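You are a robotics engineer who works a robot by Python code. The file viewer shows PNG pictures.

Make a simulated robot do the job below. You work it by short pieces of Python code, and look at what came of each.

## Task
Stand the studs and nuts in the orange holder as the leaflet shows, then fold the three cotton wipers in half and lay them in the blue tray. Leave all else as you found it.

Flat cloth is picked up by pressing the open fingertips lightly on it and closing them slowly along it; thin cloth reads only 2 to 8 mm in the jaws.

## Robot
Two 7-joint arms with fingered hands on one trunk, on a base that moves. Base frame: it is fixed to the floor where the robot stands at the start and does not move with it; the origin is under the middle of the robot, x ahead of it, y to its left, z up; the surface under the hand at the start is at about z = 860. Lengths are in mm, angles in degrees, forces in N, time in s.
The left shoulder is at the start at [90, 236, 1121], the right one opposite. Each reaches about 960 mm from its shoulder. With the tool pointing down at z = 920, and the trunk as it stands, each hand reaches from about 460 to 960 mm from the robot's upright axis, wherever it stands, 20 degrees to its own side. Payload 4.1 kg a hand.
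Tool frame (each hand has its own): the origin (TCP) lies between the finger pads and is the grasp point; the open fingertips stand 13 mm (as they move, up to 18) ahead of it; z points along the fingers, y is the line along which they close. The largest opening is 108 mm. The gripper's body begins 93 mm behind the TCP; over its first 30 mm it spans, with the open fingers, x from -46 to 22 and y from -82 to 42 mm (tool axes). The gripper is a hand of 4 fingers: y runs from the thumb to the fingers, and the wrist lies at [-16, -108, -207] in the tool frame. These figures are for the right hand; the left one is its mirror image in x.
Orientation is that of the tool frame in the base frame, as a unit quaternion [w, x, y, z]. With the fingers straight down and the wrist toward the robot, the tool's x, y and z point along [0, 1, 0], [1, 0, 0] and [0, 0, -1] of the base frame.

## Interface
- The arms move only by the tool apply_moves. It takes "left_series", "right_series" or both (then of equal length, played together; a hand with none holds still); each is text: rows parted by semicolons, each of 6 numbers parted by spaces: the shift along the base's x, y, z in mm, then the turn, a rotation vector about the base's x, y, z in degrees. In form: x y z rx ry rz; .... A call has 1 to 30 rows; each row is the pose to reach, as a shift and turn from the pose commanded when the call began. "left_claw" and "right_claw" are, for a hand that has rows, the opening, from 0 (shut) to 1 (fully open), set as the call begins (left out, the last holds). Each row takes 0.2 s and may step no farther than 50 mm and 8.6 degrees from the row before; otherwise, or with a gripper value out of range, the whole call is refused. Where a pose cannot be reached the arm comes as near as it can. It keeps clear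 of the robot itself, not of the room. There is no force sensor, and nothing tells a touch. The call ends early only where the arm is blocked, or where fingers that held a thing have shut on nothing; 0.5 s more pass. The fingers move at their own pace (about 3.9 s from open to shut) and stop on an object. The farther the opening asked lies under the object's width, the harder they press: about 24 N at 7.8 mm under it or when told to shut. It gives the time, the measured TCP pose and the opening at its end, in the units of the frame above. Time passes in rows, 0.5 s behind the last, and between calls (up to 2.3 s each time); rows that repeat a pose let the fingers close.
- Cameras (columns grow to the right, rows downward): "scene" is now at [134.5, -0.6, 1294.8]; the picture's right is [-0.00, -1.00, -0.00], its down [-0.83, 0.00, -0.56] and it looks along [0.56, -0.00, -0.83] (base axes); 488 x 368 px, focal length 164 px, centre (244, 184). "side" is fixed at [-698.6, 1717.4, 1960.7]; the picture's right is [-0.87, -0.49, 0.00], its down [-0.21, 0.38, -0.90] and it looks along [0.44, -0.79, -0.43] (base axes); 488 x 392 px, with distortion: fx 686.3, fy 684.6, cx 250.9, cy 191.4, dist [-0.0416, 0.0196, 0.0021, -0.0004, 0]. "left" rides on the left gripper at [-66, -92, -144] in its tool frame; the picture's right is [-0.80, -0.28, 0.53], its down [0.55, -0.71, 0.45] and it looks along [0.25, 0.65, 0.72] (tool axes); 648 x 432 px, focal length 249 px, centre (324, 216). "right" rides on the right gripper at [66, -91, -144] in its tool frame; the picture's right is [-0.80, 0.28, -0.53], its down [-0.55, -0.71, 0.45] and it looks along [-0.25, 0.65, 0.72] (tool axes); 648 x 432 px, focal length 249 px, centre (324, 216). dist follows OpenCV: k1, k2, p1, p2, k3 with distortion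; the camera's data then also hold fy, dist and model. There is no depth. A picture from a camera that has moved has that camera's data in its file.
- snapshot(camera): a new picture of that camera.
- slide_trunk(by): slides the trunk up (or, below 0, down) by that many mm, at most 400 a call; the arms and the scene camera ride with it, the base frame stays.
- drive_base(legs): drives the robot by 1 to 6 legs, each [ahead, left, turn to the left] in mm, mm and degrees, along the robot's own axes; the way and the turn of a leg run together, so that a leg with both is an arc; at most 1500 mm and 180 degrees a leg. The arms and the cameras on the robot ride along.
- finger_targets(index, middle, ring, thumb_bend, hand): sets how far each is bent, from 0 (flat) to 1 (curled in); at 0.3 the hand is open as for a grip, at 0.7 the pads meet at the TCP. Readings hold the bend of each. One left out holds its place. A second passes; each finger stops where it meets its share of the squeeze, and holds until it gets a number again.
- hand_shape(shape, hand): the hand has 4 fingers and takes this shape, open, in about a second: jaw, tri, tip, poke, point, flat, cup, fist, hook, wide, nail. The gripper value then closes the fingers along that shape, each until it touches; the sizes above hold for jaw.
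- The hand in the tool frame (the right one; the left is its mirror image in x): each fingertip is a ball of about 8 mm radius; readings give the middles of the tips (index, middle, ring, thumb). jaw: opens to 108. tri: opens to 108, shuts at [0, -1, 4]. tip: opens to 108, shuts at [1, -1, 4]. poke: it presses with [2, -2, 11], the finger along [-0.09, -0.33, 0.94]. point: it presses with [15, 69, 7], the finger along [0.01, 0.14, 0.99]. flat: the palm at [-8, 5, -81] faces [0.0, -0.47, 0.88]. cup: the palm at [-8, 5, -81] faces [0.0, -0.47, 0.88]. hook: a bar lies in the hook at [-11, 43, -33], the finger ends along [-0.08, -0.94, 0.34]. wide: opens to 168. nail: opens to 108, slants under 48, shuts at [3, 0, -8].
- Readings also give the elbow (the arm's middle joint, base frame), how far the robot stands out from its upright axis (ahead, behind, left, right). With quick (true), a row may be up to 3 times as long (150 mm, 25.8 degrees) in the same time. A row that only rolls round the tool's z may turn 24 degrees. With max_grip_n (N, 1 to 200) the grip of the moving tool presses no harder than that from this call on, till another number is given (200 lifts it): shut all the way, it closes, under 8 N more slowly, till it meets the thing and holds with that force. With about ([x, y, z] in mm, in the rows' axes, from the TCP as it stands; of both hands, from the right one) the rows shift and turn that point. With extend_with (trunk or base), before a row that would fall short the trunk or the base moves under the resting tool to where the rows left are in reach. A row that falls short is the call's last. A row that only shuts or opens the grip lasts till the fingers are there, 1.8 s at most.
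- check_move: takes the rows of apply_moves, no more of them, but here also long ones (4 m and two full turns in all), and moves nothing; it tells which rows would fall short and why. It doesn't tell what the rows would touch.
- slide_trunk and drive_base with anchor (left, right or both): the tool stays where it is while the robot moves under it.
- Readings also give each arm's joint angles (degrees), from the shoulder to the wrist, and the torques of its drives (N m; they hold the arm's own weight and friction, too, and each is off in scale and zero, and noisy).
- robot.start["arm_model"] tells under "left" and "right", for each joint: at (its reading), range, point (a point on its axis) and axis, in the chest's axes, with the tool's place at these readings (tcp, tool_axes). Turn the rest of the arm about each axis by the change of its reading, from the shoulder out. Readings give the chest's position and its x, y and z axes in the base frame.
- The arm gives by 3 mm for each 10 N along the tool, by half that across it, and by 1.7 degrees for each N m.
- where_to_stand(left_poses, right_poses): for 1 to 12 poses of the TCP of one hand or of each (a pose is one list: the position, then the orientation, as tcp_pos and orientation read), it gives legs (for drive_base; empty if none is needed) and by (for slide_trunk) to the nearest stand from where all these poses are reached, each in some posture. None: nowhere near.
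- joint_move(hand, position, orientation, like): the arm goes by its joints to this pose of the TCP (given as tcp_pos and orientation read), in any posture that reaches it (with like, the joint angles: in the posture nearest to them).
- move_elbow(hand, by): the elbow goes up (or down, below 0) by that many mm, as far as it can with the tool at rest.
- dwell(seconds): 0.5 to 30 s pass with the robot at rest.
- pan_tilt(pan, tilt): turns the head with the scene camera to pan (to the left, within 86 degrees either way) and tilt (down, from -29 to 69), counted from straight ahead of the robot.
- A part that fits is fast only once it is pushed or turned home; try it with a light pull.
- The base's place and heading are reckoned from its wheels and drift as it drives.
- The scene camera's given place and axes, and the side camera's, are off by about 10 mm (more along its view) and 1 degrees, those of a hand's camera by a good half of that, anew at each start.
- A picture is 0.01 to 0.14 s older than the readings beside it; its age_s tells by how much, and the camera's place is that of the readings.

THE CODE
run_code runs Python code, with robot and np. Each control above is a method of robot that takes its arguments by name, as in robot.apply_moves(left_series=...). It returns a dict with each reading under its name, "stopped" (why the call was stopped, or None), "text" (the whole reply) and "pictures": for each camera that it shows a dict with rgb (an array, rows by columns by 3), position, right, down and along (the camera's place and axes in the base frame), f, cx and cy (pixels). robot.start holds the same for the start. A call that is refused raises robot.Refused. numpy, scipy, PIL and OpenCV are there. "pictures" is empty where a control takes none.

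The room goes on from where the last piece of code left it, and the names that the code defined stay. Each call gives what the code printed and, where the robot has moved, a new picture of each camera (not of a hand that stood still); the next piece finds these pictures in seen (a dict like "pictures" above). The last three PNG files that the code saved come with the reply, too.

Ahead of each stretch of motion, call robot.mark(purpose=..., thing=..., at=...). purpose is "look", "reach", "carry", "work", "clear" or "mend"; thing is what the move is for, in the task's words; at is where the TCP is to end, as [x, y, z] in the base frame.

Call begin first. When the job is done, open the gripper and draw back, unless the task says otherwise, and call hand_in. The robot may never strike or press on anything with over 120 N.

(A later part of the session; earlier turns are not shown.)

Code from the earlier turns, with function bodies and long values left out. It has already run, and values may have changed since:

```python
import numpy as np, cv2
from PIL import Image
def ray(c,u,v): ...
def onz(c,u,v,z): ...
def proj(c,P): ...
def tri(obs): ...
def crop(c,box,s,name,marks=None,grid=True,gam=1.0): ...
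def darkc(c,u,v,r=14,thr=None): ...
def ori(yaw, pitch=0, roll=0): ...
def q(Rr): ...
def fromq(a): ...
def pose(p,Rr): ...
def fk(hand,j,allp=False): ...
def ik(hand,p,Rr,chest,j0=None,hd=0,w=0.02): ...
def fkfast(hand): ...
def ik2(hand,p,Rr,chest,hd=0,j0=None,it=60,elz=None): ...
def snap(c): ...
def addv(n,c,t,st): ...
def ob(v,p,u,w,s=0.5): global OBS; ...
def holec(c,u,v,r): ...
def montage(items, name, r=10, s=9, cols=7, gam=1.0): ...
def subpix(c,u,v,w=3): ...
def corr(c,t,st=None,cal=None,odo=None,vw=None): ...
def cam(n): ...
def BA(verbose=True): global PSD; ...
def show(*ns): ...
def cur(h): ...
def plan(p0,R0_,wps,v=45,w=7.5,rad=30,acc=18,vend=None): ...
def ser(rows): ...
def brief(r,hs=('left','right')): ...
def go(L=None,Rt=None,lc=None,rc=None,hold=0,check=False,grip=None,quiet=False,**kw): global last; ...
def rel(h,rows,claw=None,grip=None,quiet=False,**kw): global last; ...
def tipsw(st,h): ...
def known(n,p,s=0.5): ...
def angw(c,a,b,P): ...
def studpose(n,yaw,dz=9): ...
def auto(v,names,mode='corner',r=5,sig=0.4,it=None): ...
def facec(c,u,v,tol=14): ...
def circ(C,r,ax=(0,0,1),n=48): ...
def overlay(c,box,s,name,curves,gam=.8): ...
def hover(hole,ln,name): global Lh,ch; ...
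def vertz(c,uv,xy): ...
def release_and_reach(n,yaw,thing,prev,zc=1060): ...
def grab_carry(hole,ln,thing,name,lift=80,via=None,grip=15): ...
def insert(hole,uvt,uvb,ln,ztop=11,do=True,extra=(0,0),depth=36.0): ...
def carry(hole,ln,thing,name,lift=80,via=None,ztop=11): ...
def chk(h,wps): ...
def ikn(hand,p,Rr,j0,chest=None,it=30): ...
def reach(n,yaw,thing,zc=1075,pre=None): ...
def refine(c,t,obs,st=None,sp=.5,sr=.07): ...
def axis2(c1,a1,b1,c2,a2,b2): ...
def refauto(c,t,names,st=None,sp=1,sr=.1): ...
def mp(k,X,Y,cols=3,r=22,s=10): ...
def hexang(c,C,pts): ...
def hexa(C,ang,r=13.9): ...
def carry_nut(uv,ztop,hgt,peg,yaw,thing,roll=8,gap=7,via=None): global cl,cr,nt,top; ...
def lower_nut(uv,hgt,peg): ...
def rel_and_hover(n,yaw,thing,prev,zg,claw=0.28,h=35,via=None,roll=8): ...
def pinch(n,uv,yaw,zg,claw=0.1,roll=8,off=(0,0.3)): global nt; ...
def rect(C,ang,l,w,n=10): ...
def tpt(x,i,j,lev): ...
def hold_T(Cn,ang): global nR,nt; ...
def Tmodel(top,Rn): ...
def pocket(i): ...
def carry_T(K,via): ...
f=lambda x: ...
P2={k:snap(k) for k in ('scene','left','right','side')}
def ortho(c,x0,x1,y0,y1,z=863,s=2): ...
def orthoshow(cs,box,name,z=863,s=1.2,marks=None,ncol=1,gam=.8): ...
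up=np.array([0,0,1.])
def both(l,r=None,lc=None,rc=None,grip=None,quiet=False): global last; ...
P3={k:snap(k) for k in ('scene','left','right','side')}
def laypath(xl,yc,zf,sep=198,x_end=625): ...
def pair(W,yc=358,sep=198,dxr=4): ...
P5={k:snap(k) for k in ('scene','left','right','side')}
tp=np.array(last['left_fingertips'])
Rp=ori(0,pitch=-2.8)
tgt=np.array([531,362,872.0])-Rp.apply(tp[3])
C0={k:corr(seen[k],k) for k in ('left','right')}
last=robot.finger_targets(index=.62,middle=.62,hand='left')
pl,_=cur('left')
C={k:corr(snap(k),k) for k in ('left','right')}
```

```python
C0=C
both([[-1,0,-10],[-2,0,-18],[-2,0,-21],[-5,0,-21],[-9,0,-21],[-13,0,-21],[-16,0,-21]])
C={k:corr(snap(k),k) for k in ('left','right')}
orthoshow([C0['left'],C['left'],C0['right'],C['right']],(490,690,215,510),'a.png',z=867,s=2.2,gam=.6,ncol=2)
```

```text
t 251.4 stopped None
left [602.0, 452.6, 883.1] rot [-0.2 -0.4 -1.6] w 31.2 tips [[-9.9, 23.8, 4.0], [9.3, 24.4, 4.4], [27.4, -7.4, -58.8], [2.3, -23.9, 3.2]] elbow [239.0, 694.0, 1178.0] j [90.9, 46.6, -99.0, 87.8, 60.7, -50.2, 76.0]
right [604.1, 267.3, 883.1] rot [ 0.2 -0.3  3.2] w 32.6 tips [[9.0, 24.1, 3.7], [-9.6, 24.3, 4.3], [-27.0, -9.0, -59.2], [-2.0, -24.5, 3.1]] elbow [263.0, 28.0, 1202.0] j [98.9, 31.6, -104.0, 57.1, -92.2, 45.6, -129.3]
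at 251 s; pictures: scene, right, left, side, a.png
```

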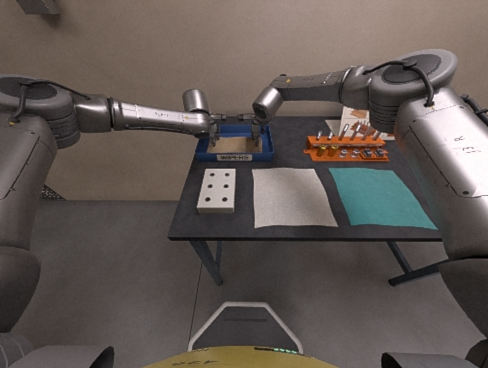

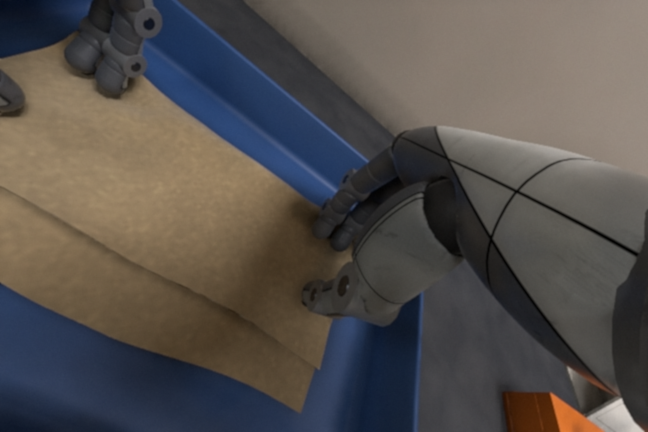

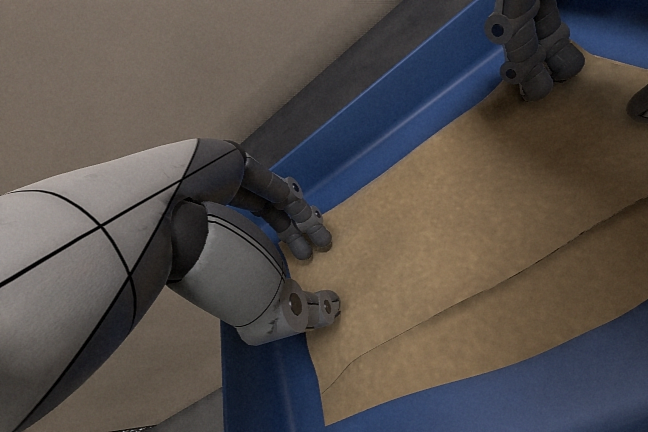

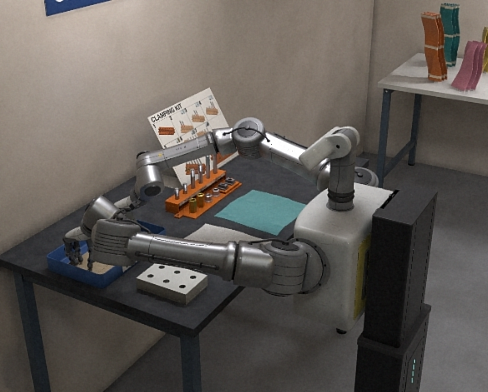

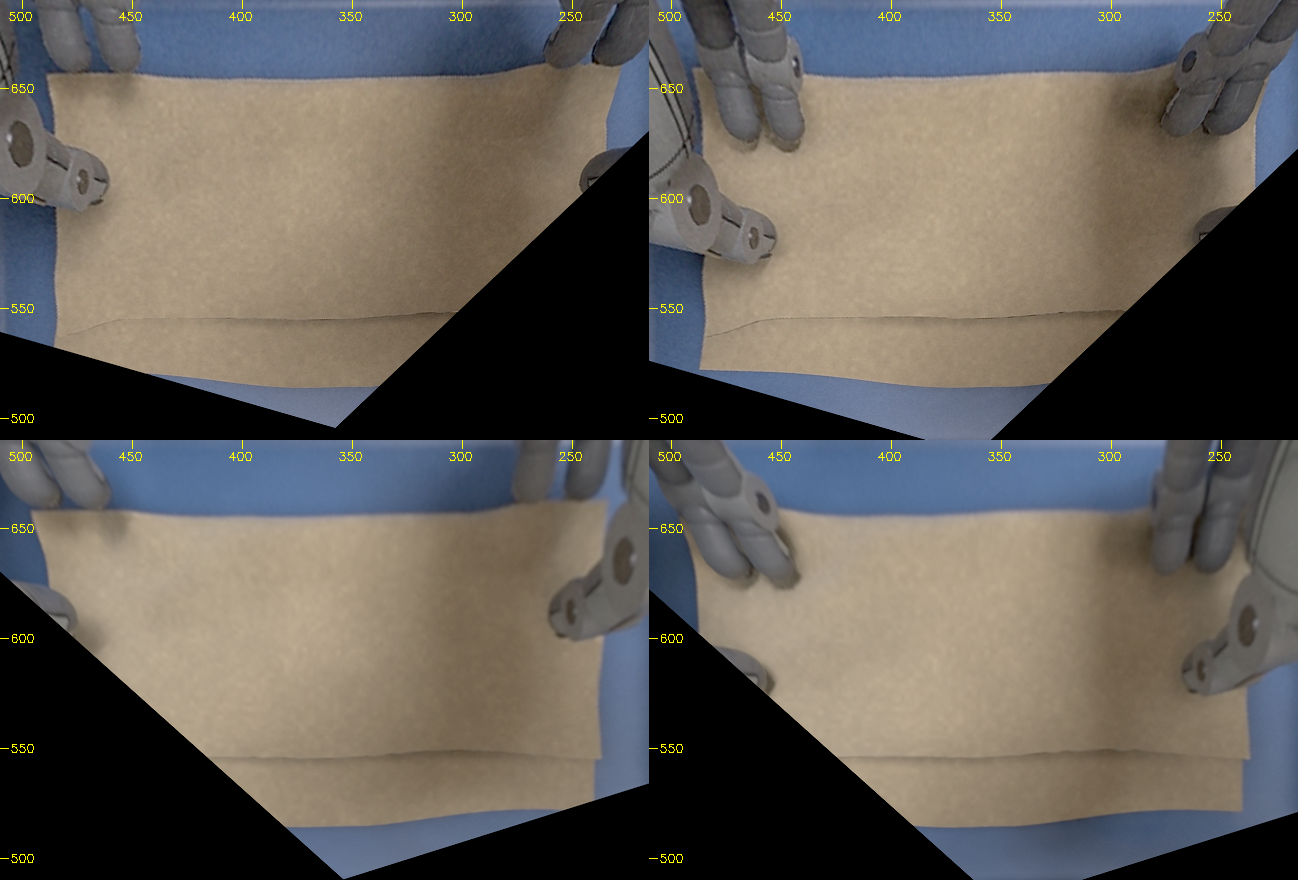

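```python
C0=C
both([[0,0,-2.3],[-3,0,-2.3],[-7,0,-2.3],[-10,0,-2.3]])
C={k:corr(snap(k),k) for k in ('left','right')}
orthoshow([C0['left'],C['left'],C0['right'],C['right']],(490,690,215,510),'a.png',z=867,s=2.2,gam=.6,ncol=2)
```

```text
t 252.6 stopped None
left [592.1, 453.0, 881.1] rot [-0.2 -0.4 -1.7] w 31.2 tips [[-9.9, 23.8, 4.0], [9.3, 24.4, 4.4], [27.4, -7.4, -58.8], [2.3, -23.9, 3.2]] elbow [236.0, 699.0, 1183.0] j [91.5, 47.6, -100.3, 90.5, 59.6, -50.1, 78.3]
right [593.3, 267.6, 881.0] rot [ 0.  -0.3  3.2] w 32.6 tips [[9.0, 24.1, 3.7], [-9.6, 24.3, 4.3], [-27.0, -9.0, -59.2], [-2.0, -24.5, 3.1]] elbow [261.0, 23.1, 1207.0] j [99.7, 32.6, -104.8, 60.4, -93.7, 45.5, -126.3]
at 253 s; pictures: scene, right, left, side, a.png
```

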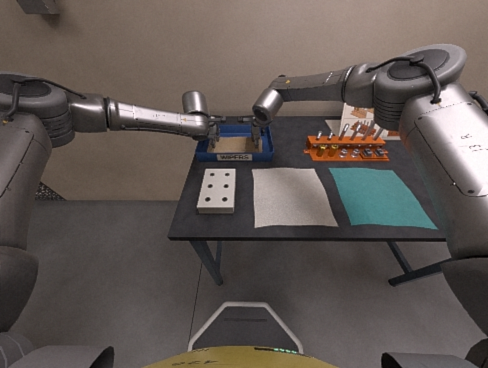

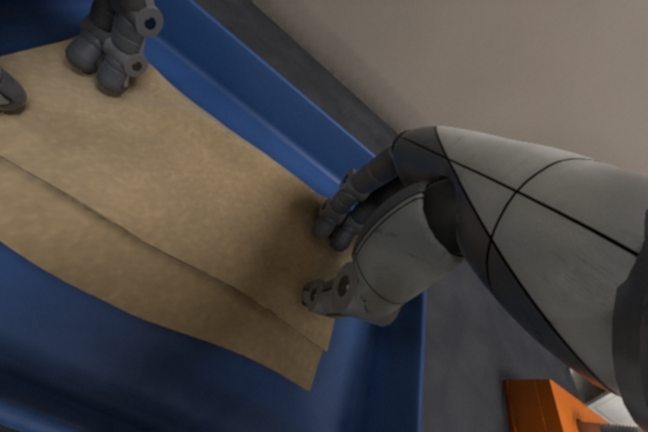

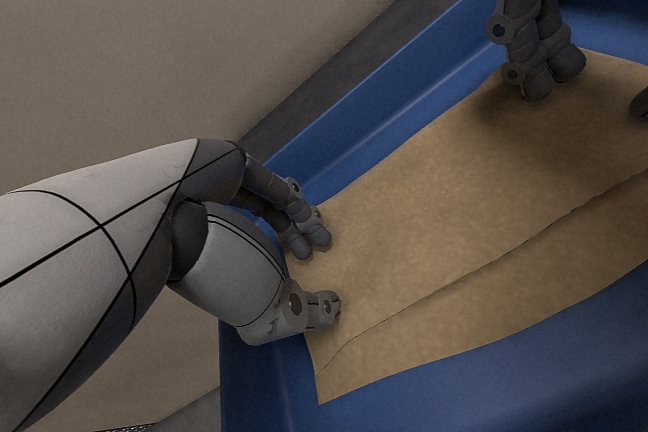

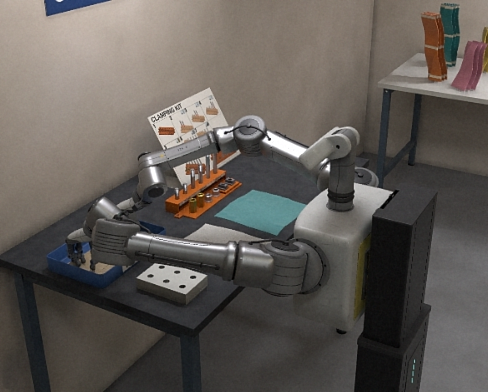

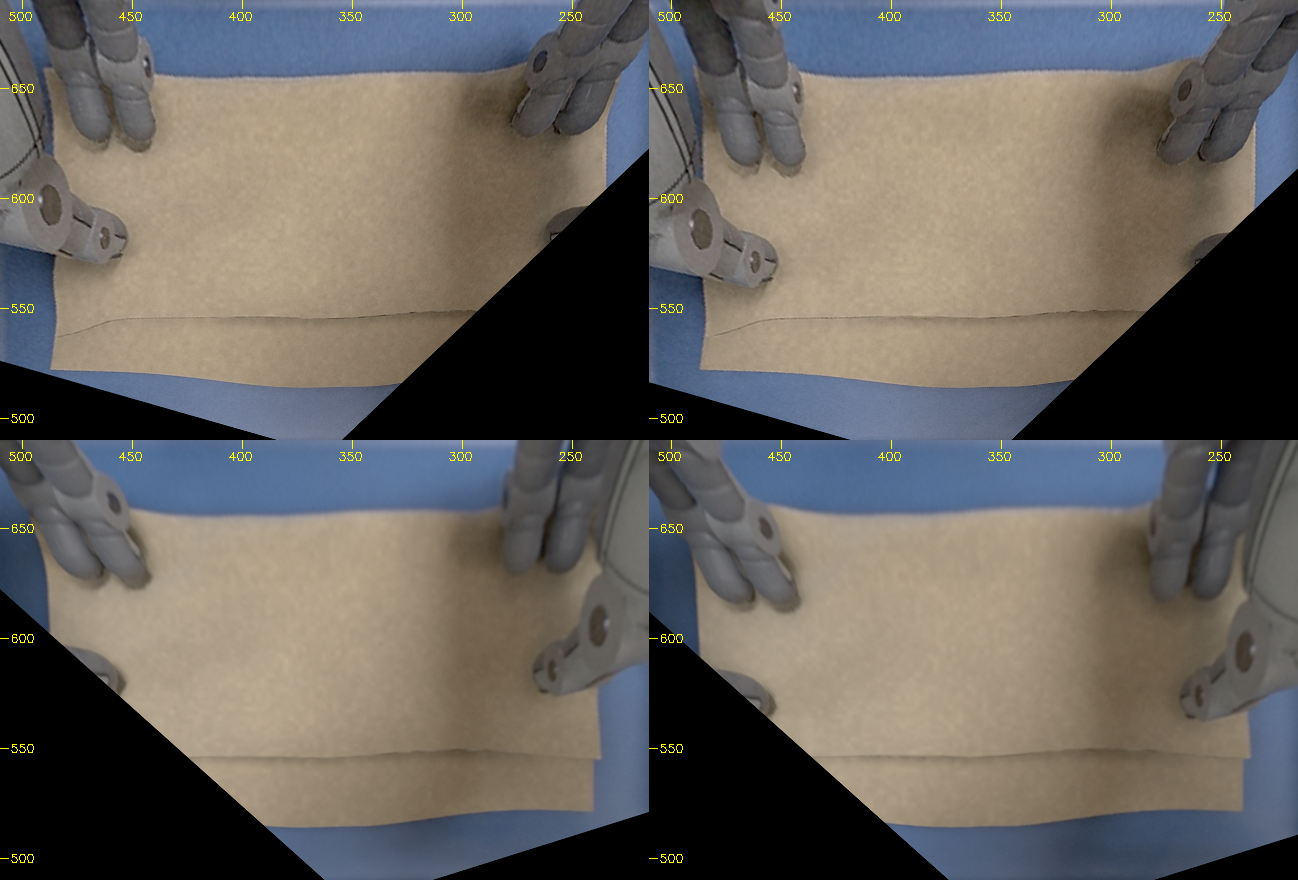

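```python
P6={k:snap(k) for k in ('left','right')}
c5=corr(P5['left'],'left');c6=corr(P6['left'],'left')
def enh(c,box,s,z=867):
    im=cv2.cvtColor(ortho(c,*box,z=z,s=s),cv2.COLOR_RGB2GRAY).astype(np.float32)
    d=cv2.GaussianBlur(im,(0,0),1.5)-cv2.GaussianBlur(im,(0,0),25)
    o=np.clip(128+d*7,0,255).astype(np.uint8);o=cv2.cvtColor(o,cv2.COLOR_GRAY2RGB)
    x0,x1,y0,y1=box
    for y in range(int(np.ceil(y0/10))*10,int(y1),10):
        u=int((y1-y)*s);cv2.line(o,(u,0),(u,8),(255,255,0),1)
        if y%20==0: cv2.putText(o,str(y),(u-14,20),0,.4,(255,255,0),1)
    for x in range(int(np.ceil(x0/10))*10,int(x1),10):
        v=int((x1-x)*s);cv2.line(o,(0,v),(8,v),(255,255,0),1);cv2.putText(o,str(x),(10,v+4),0,.4,(255,255,0),1)
    return o
Image.fromarray(np.vstack([enh(c5,(495,560,225,500),5),enh(c6,(505,570,225,500),5),enh(c5,(625,670,225,500),5)])).save('a.png')
im=P3['left']['rgb'];g=cv2.cvtColor(im,cv2.COLOR_RGB2GRAY).astype(np.float32)
g=cv2.resize(g[40:340,290:648],None,fx=4,fy=4,interpolation=cv2.INTER_CUBIC)
d=cv2.GaussianBlur(g,(0,0),5)-cv2.GaussianBlur(g,(0,0),30)
Image.fromarray(np.clip(128+d*9,0,255).astype(np.uint8)).save('b.png')
```

```text
at 253 s; pictures: a.png, b.png
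```

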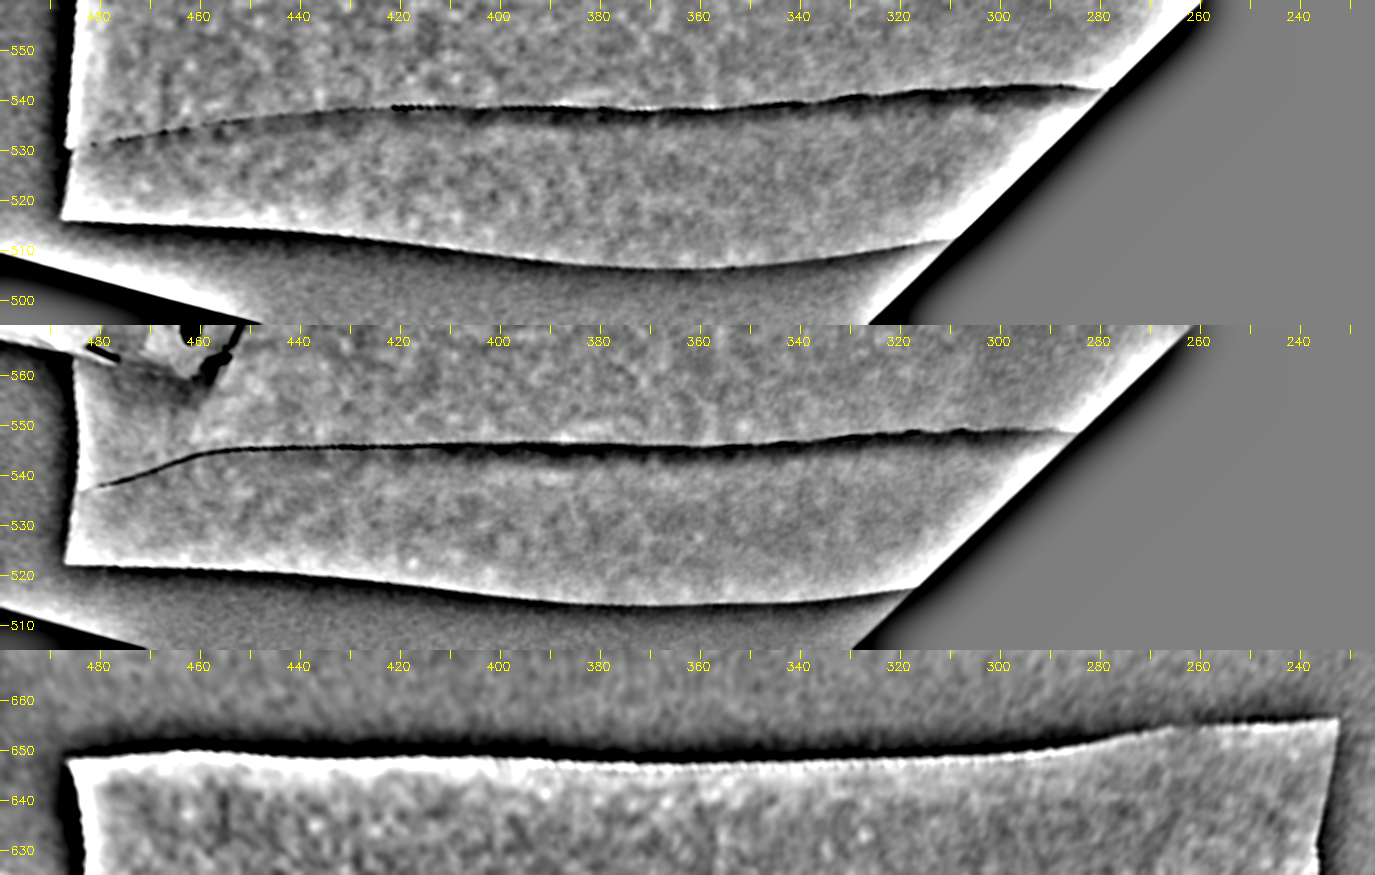

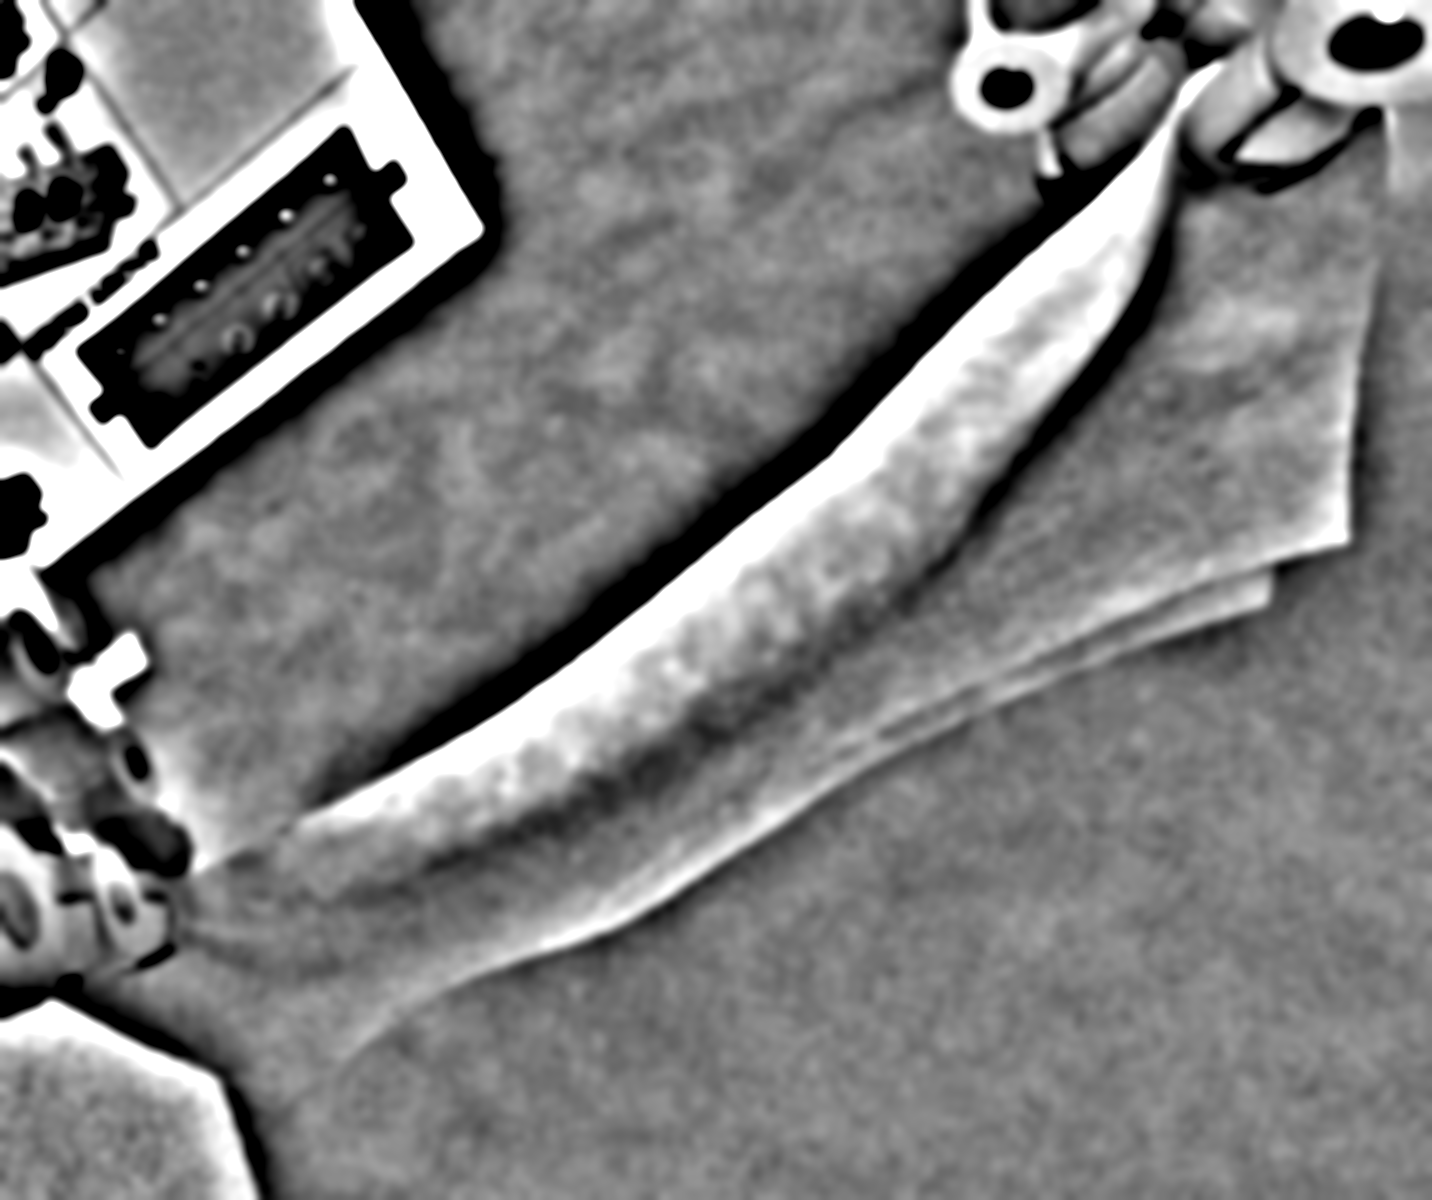

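```python
gl=np.array([312.5,255.5,873.]);gr=np.array([317,56,873.]);RL=ori(1.3-2);RR=ori(1.3+2)
pl,_=cur('left');pr,_=cur('right')
WL=[(pl+[-5,0,65],None),(np.array([455,400,960.]),None),(gl+[12,10,70],RL),(gl+22*up,RL),(gl,RL)]
WR=[(pr+[-5,0,65],None),(np.array([458,205,960.]),None),(gr+[12,10,70],RR),(gr+22*up,RR),(gr,RR)]
go(L=WL,Rt=WR,check=True,vend=2.5)
orthoshow([corr(P2['left'],'left'),corr(snap('scene'),'scene')],(160,470,0,310),'a.png',marks=[gl,gr],s=2,ncol=2)
```

```text
14 every row is in reach
left fingertips at the last pose, as now bent (base frame): [[336.0, 245.0, 869.0], [336.0, 264.0, 869.0], [305.0, 282.0, 932.0], [288.0, 258.0, 870.0]]
right fingertips at the last pose, as now bent (base frame): [[340.0, 67.0, 869.0], [341.0, 48.0, 869.0], [311.0, 29.0, 933.0], [292.0, 53.0, 870.0]]
at 253 s; pictures: scene, side, a.png
```

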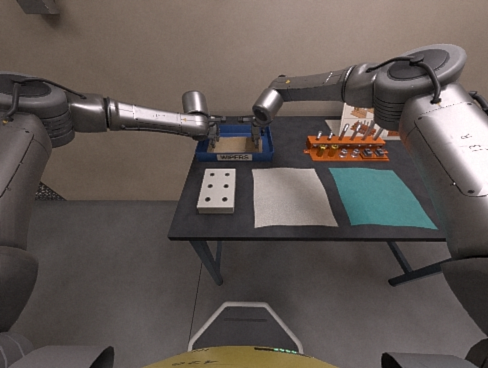

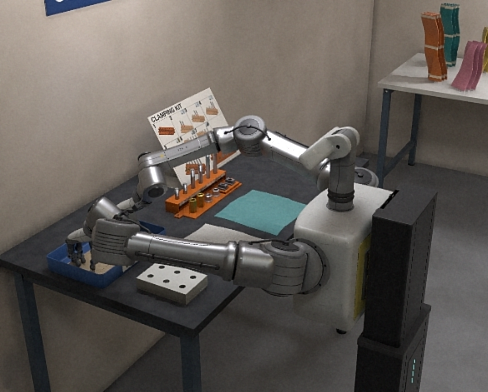

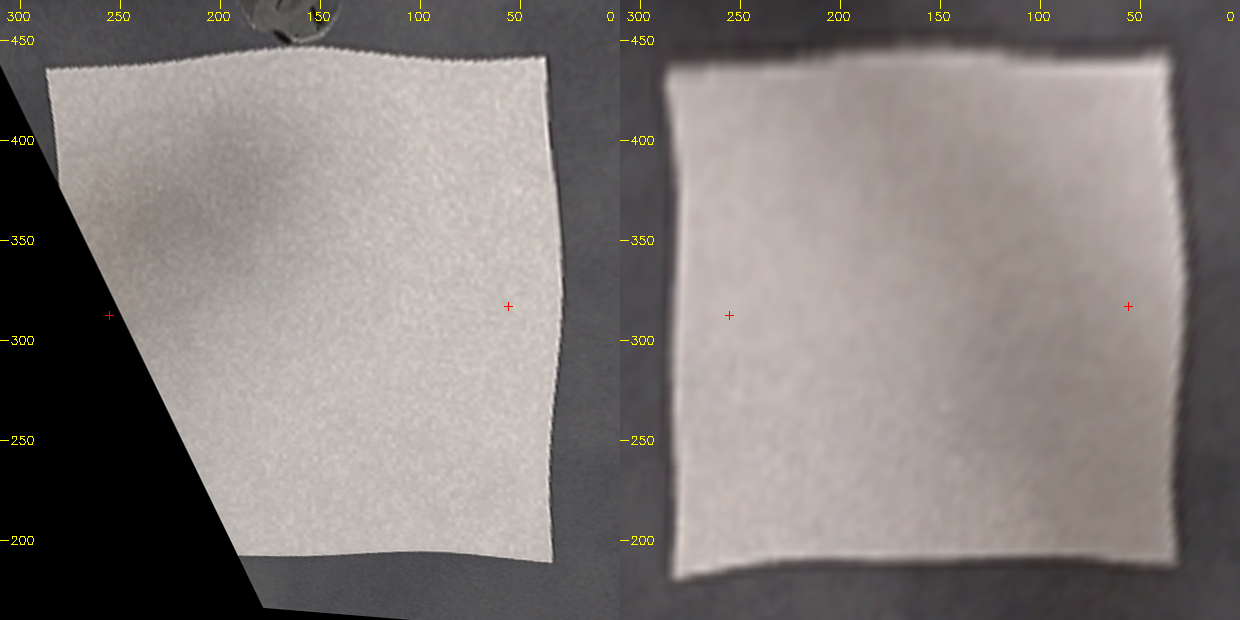

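```python
gl=np.array([312,256.5,873.]);gr=np.array([316.5,59,873.])
WL=[(pl+[-5,0,65],None),(np.array([455,400,962.]),None),(gl+[12,10,70],RL),(gl+22*up,RL),(gl,RL)]
WR=[(pr+[-5,0,65],None),(np.array([458,205,962.]),None),(gr+[12,10,70],RR),(gr+22*up,RR),(gr,RR)]
robot.mark(purpose="reach",thing="white wiper",at=gr.tolist())
go(L=WL,Rt=WR,lc=.6,rc=.6,vend=2.5,v=42)
print(tipsw(last,'left').round(1),tipsw(last,'right').round(1),last['left_joint torques'],last['right_joint torques'])
W0={k:corr(snap(k),k) for k in ('scene','left','right')}
```

```text
t 256.0 stopped None
left [311.4, 254.8, 874.0] rot [ 0.2 -0.1 -1. ] w 63.0 tips [[-10.4, 40.1, 4.9], [9.4, 39.6, 4.3], [27.4, -7.4, -58.8], [4.5, -40.2, 3.6]] elbow [264.0, 587.0, 1205.0] j [98.9, 31.8, -100.2, 129.9, 50.6, -83.0, 126.3]
right [316.3, 57.7, 874.2] rot [-0.2 -0.2  3.3] w 63.7 tips [[8.9, 39.2, 4.3], [-10.1, 40.2, 3.5], [-27.0, -9.0, -59.2], [-3.8, -40.5, 3.0]] elbow [99.0, -210.0, 1279.0] j [107.0, 76.8, -115.3, 128.0, -125.8, 49.6, -94.0]
[[351.3 243.7 869.1]
 [351.2 263.5 869.8]
 [304.4 282.1 932.9]
 [271.3 260.  870.4]] [[354.9  68.8 870. ]
 [357.   49.9 870.8]
 [308.7  30.4 933.5]
 [276.1  51.5 871.1]] [27.56, 4.4, 3.39, 0.93, -1.22, 0.01, -0.03] [14.31, -0.22, 6.58, -0.28, 0.15, -0.21, 0.1]
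at 256 s; pictures: scene, right, left, side
```

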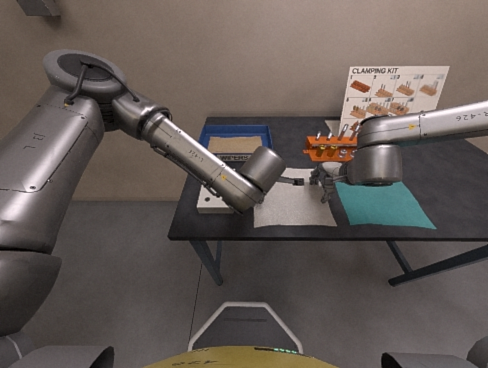

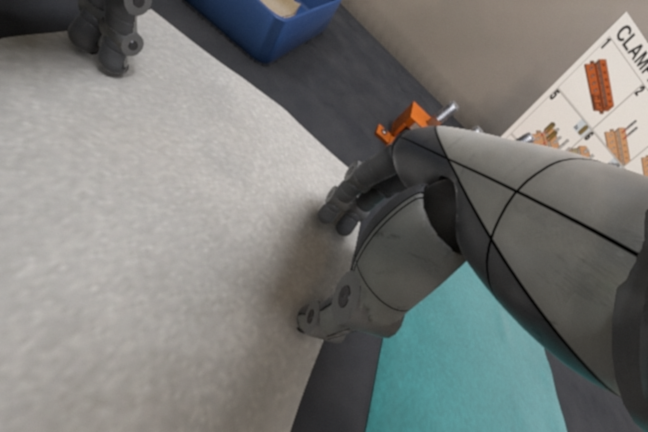

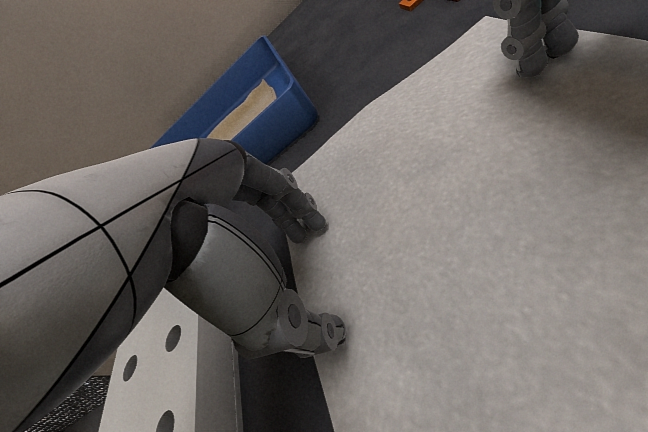

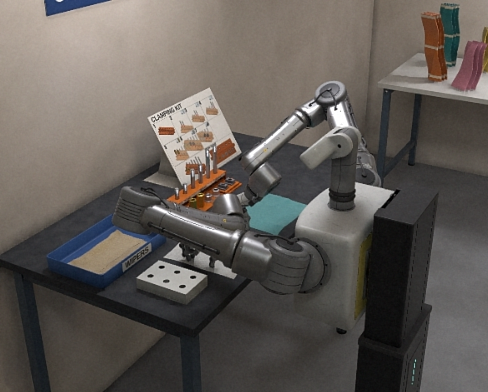

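```python
robot.mark(purpose="work",thing="white wiper",at=gr.tolist())
both([[0,0,0]]*14,lc=0,rc=0)
print(tipsw(last,'left').round(1),tipsw(last,'right').round(1))
W1={k:corr(snap(k),k) for k in ('scene','left','right')}
orthoshow([W0['left'],W1['left'],W0['right'],W1['right']],(170,460,10,300),'a.png',s=2,ncol=2,gam=.9)
```

```text
t 263.1 stopped None
left [311.4, 256.2, 872.7] rot [ 0.2  0.1 -1. ] w 7.6 tips [[-7.7, 14.8, 2.3], [10.4, -9.3, -0.6], [27.6, -4.3, -71.1], [-4.3, 6.2, -4.1]] elbow [264.1, 588.0, 1204.0] j [98.8, 31.9, -100.3, 130.0, 50.6, -82.9, 126.2]
right [316.1, 58.3, 873.7] rot [-0.2  0.3  3.3] w 11.1 tips [[8.8, 15.6, 2.5], [-8.7, 14.1, 3.3], [-27.2, -4.1, -70.4], [2.4, -1.0, 1.2]] elbow [99.0, -210.0, 1279.0] j [107.1, 76.8, -115.4, 127.8, -125.1, 49.4, -94.5]
[[326.1 248.3 870.3]
 [302.3 266.8 873.4]
 [307.7 283.6 943.9]
 [317.5 251.8 876.8]] [[331.1  68.  871.1]
 [330.7  50.4 870.3]
 [314.   31.1 944.2]
 [315.   60.6 872.5]]
at 263 s; pictures: scene, right, left, side, a.png
```

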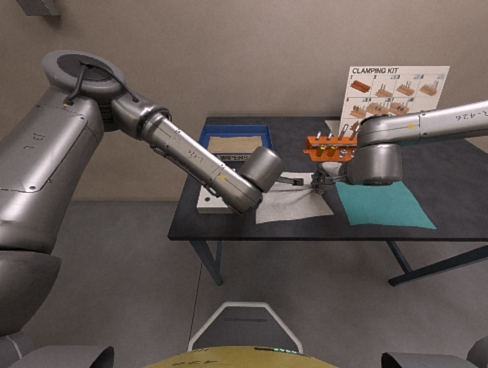

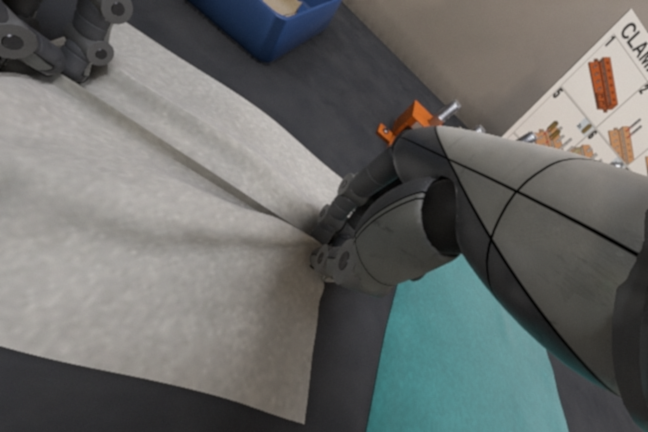

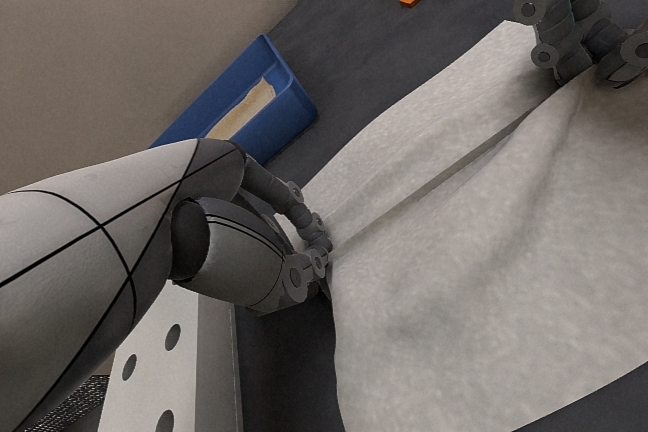

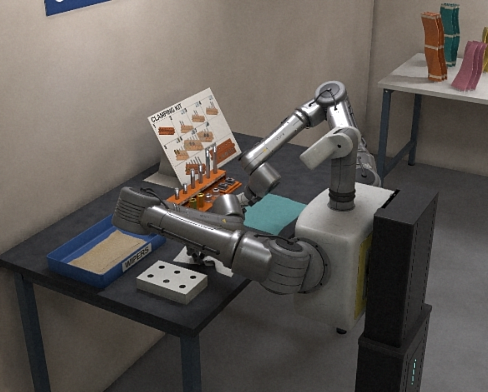

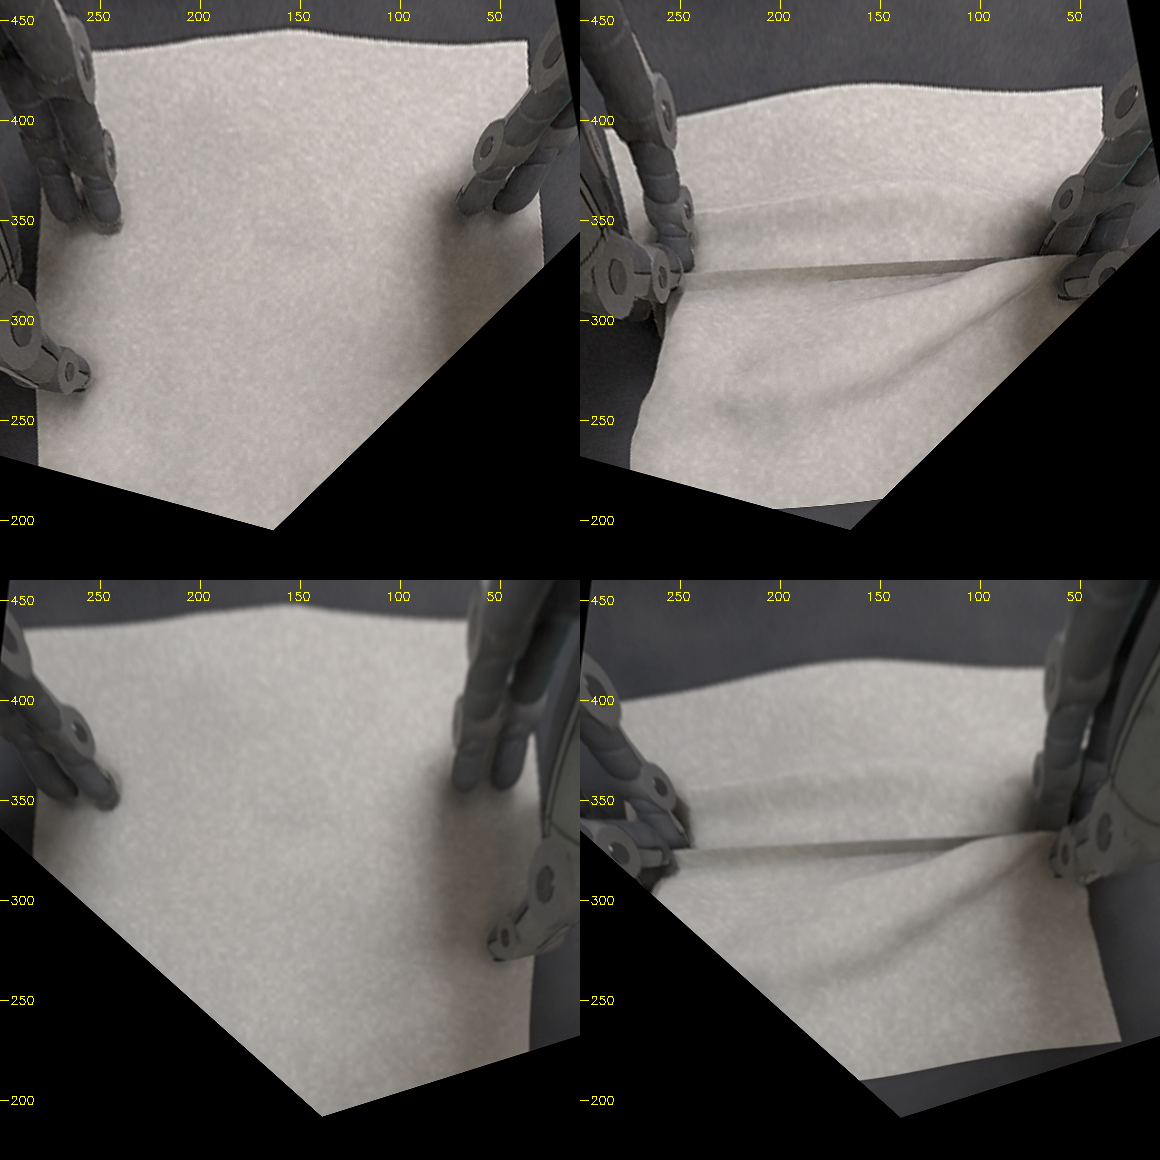

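```python
robot.mark(purpose="work",thing="white wiper",at=[330,59,1065])
go(L=[(gl+[0,0,120],RL),(gl+[8,0,192],RL)],Rt=[(gr+[0,0,120],RR),(gr+[8,0,192],RR)],v=26,acc=7)
P7={k:snap(k) for k in ('scene','left','right','side')}
crop(P7['scene'],(240,120,360,190),8,'a.png',gam=.8);crop(P7['side'],(170,160,250,260),10,'b.png',gam=.8)
```

```text
t 264.6 stopped stopped in row 6 (left hand): the held thing left the tool; the commanded pose is now the measured one
left [311.5, 256.2, 962.5] rot [-0.2  0.  -0.6] w 0.0 tips [[-10.1, 11.6, 5.2], [10.5, -0.2, 2.9], [27.5, -7.3, -60.2], [-2.7, 0.2, 1.6]] elbow [244.0, 602.0, 1267.0] j [106.9, 37.0, -92.3, 131.7, 63.3, -83.1, 121.5]
right [316.3, 57.8, 962.0] rot [-0.1  0.2  3.2] w 7.6 tips [[11.0, 16.5, 3.8], [-9.8, 8.5, 1.0], [-27.2, -4.1, -70.4], [2.3, 2.2, -0.1]] elbow [53.0, -221.0, 1313.0] j [118.8, 82.7, -115.6, 126.1, -107.7, 51.4, -109.1]
at 265 s; pictures: scene, right, left, side, a.png, b.png
```

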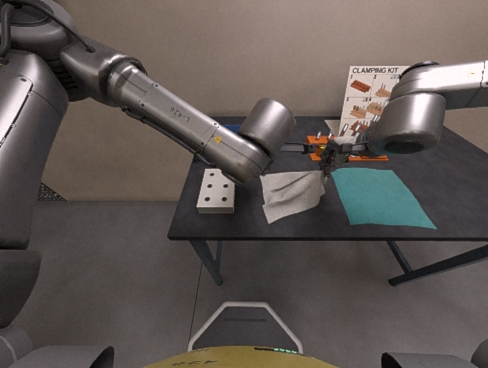

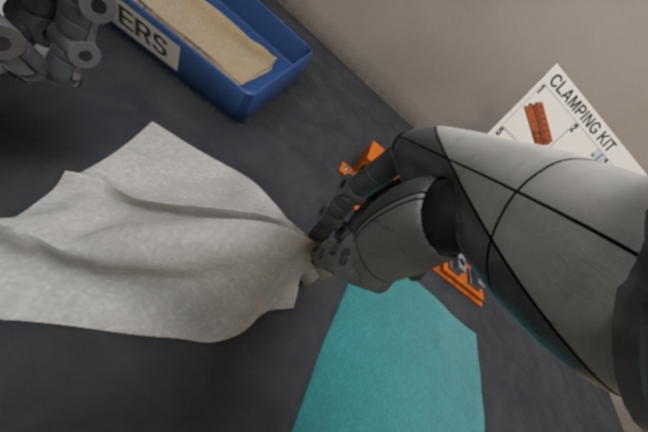

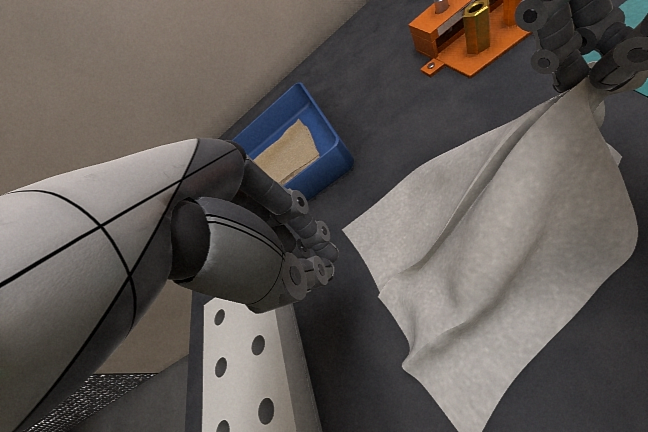

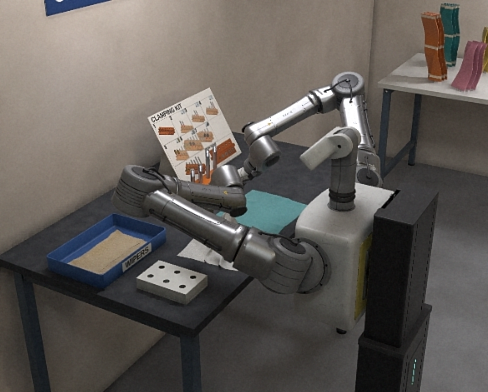

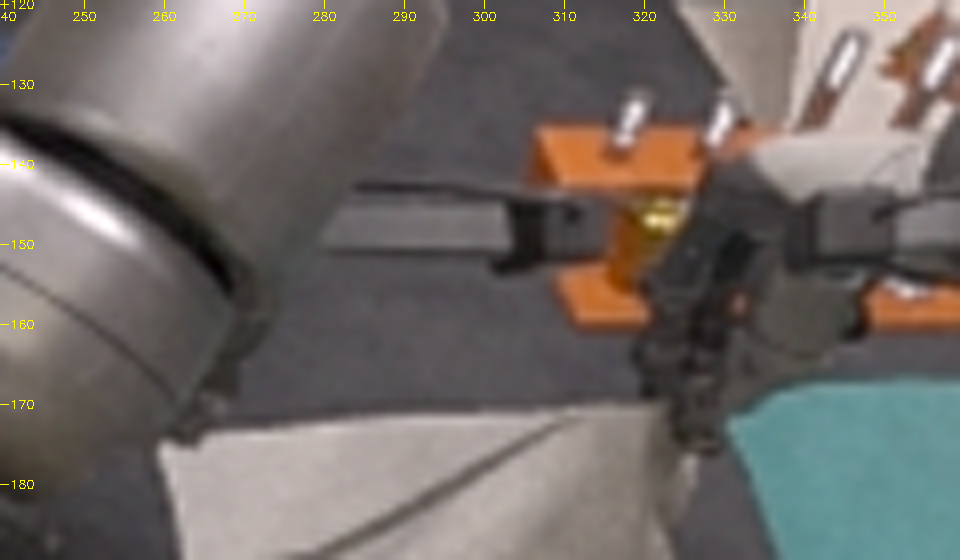

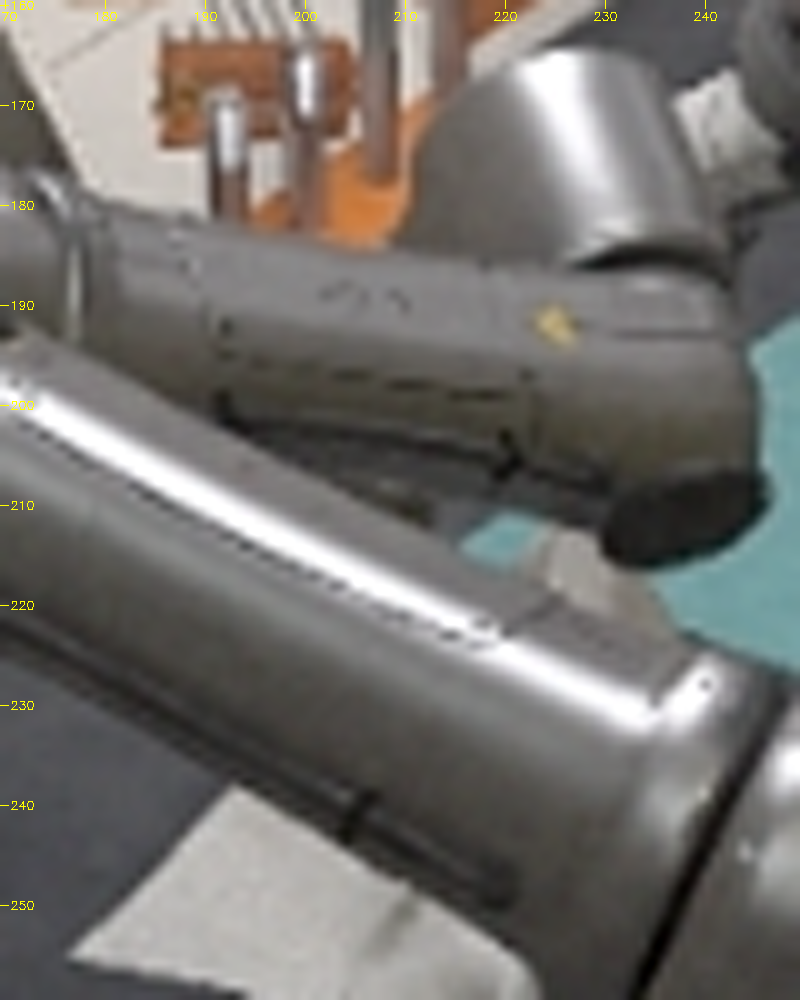

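```python
C={k:corr(P7[k],k) for k in P7}
orthoshow([C['left'],C['right'],C['scene']],(170,460,0,300),'a.png',s=2,ncol=2,gam=.9)
crop(P7['left'],(330,60,648,432),3,'b.png')
print('FL',tri([(C['left'],342,229),(C['right'],152,122)]))
print('ridge end',tri([(C['left'],378,295),(C['right'],65,171)]))
```

```text
FL (array([400.37, 254.14, 866.23]), [array([-0.1, -0.1]), array([-0.1,  0.1])])
ridge end (array([305.81, 245.64, 879.16]), [array([0.1, 0.3]), array([ 0.3, -0.2])])
at 265 s; pictures: a.png, b.png
```

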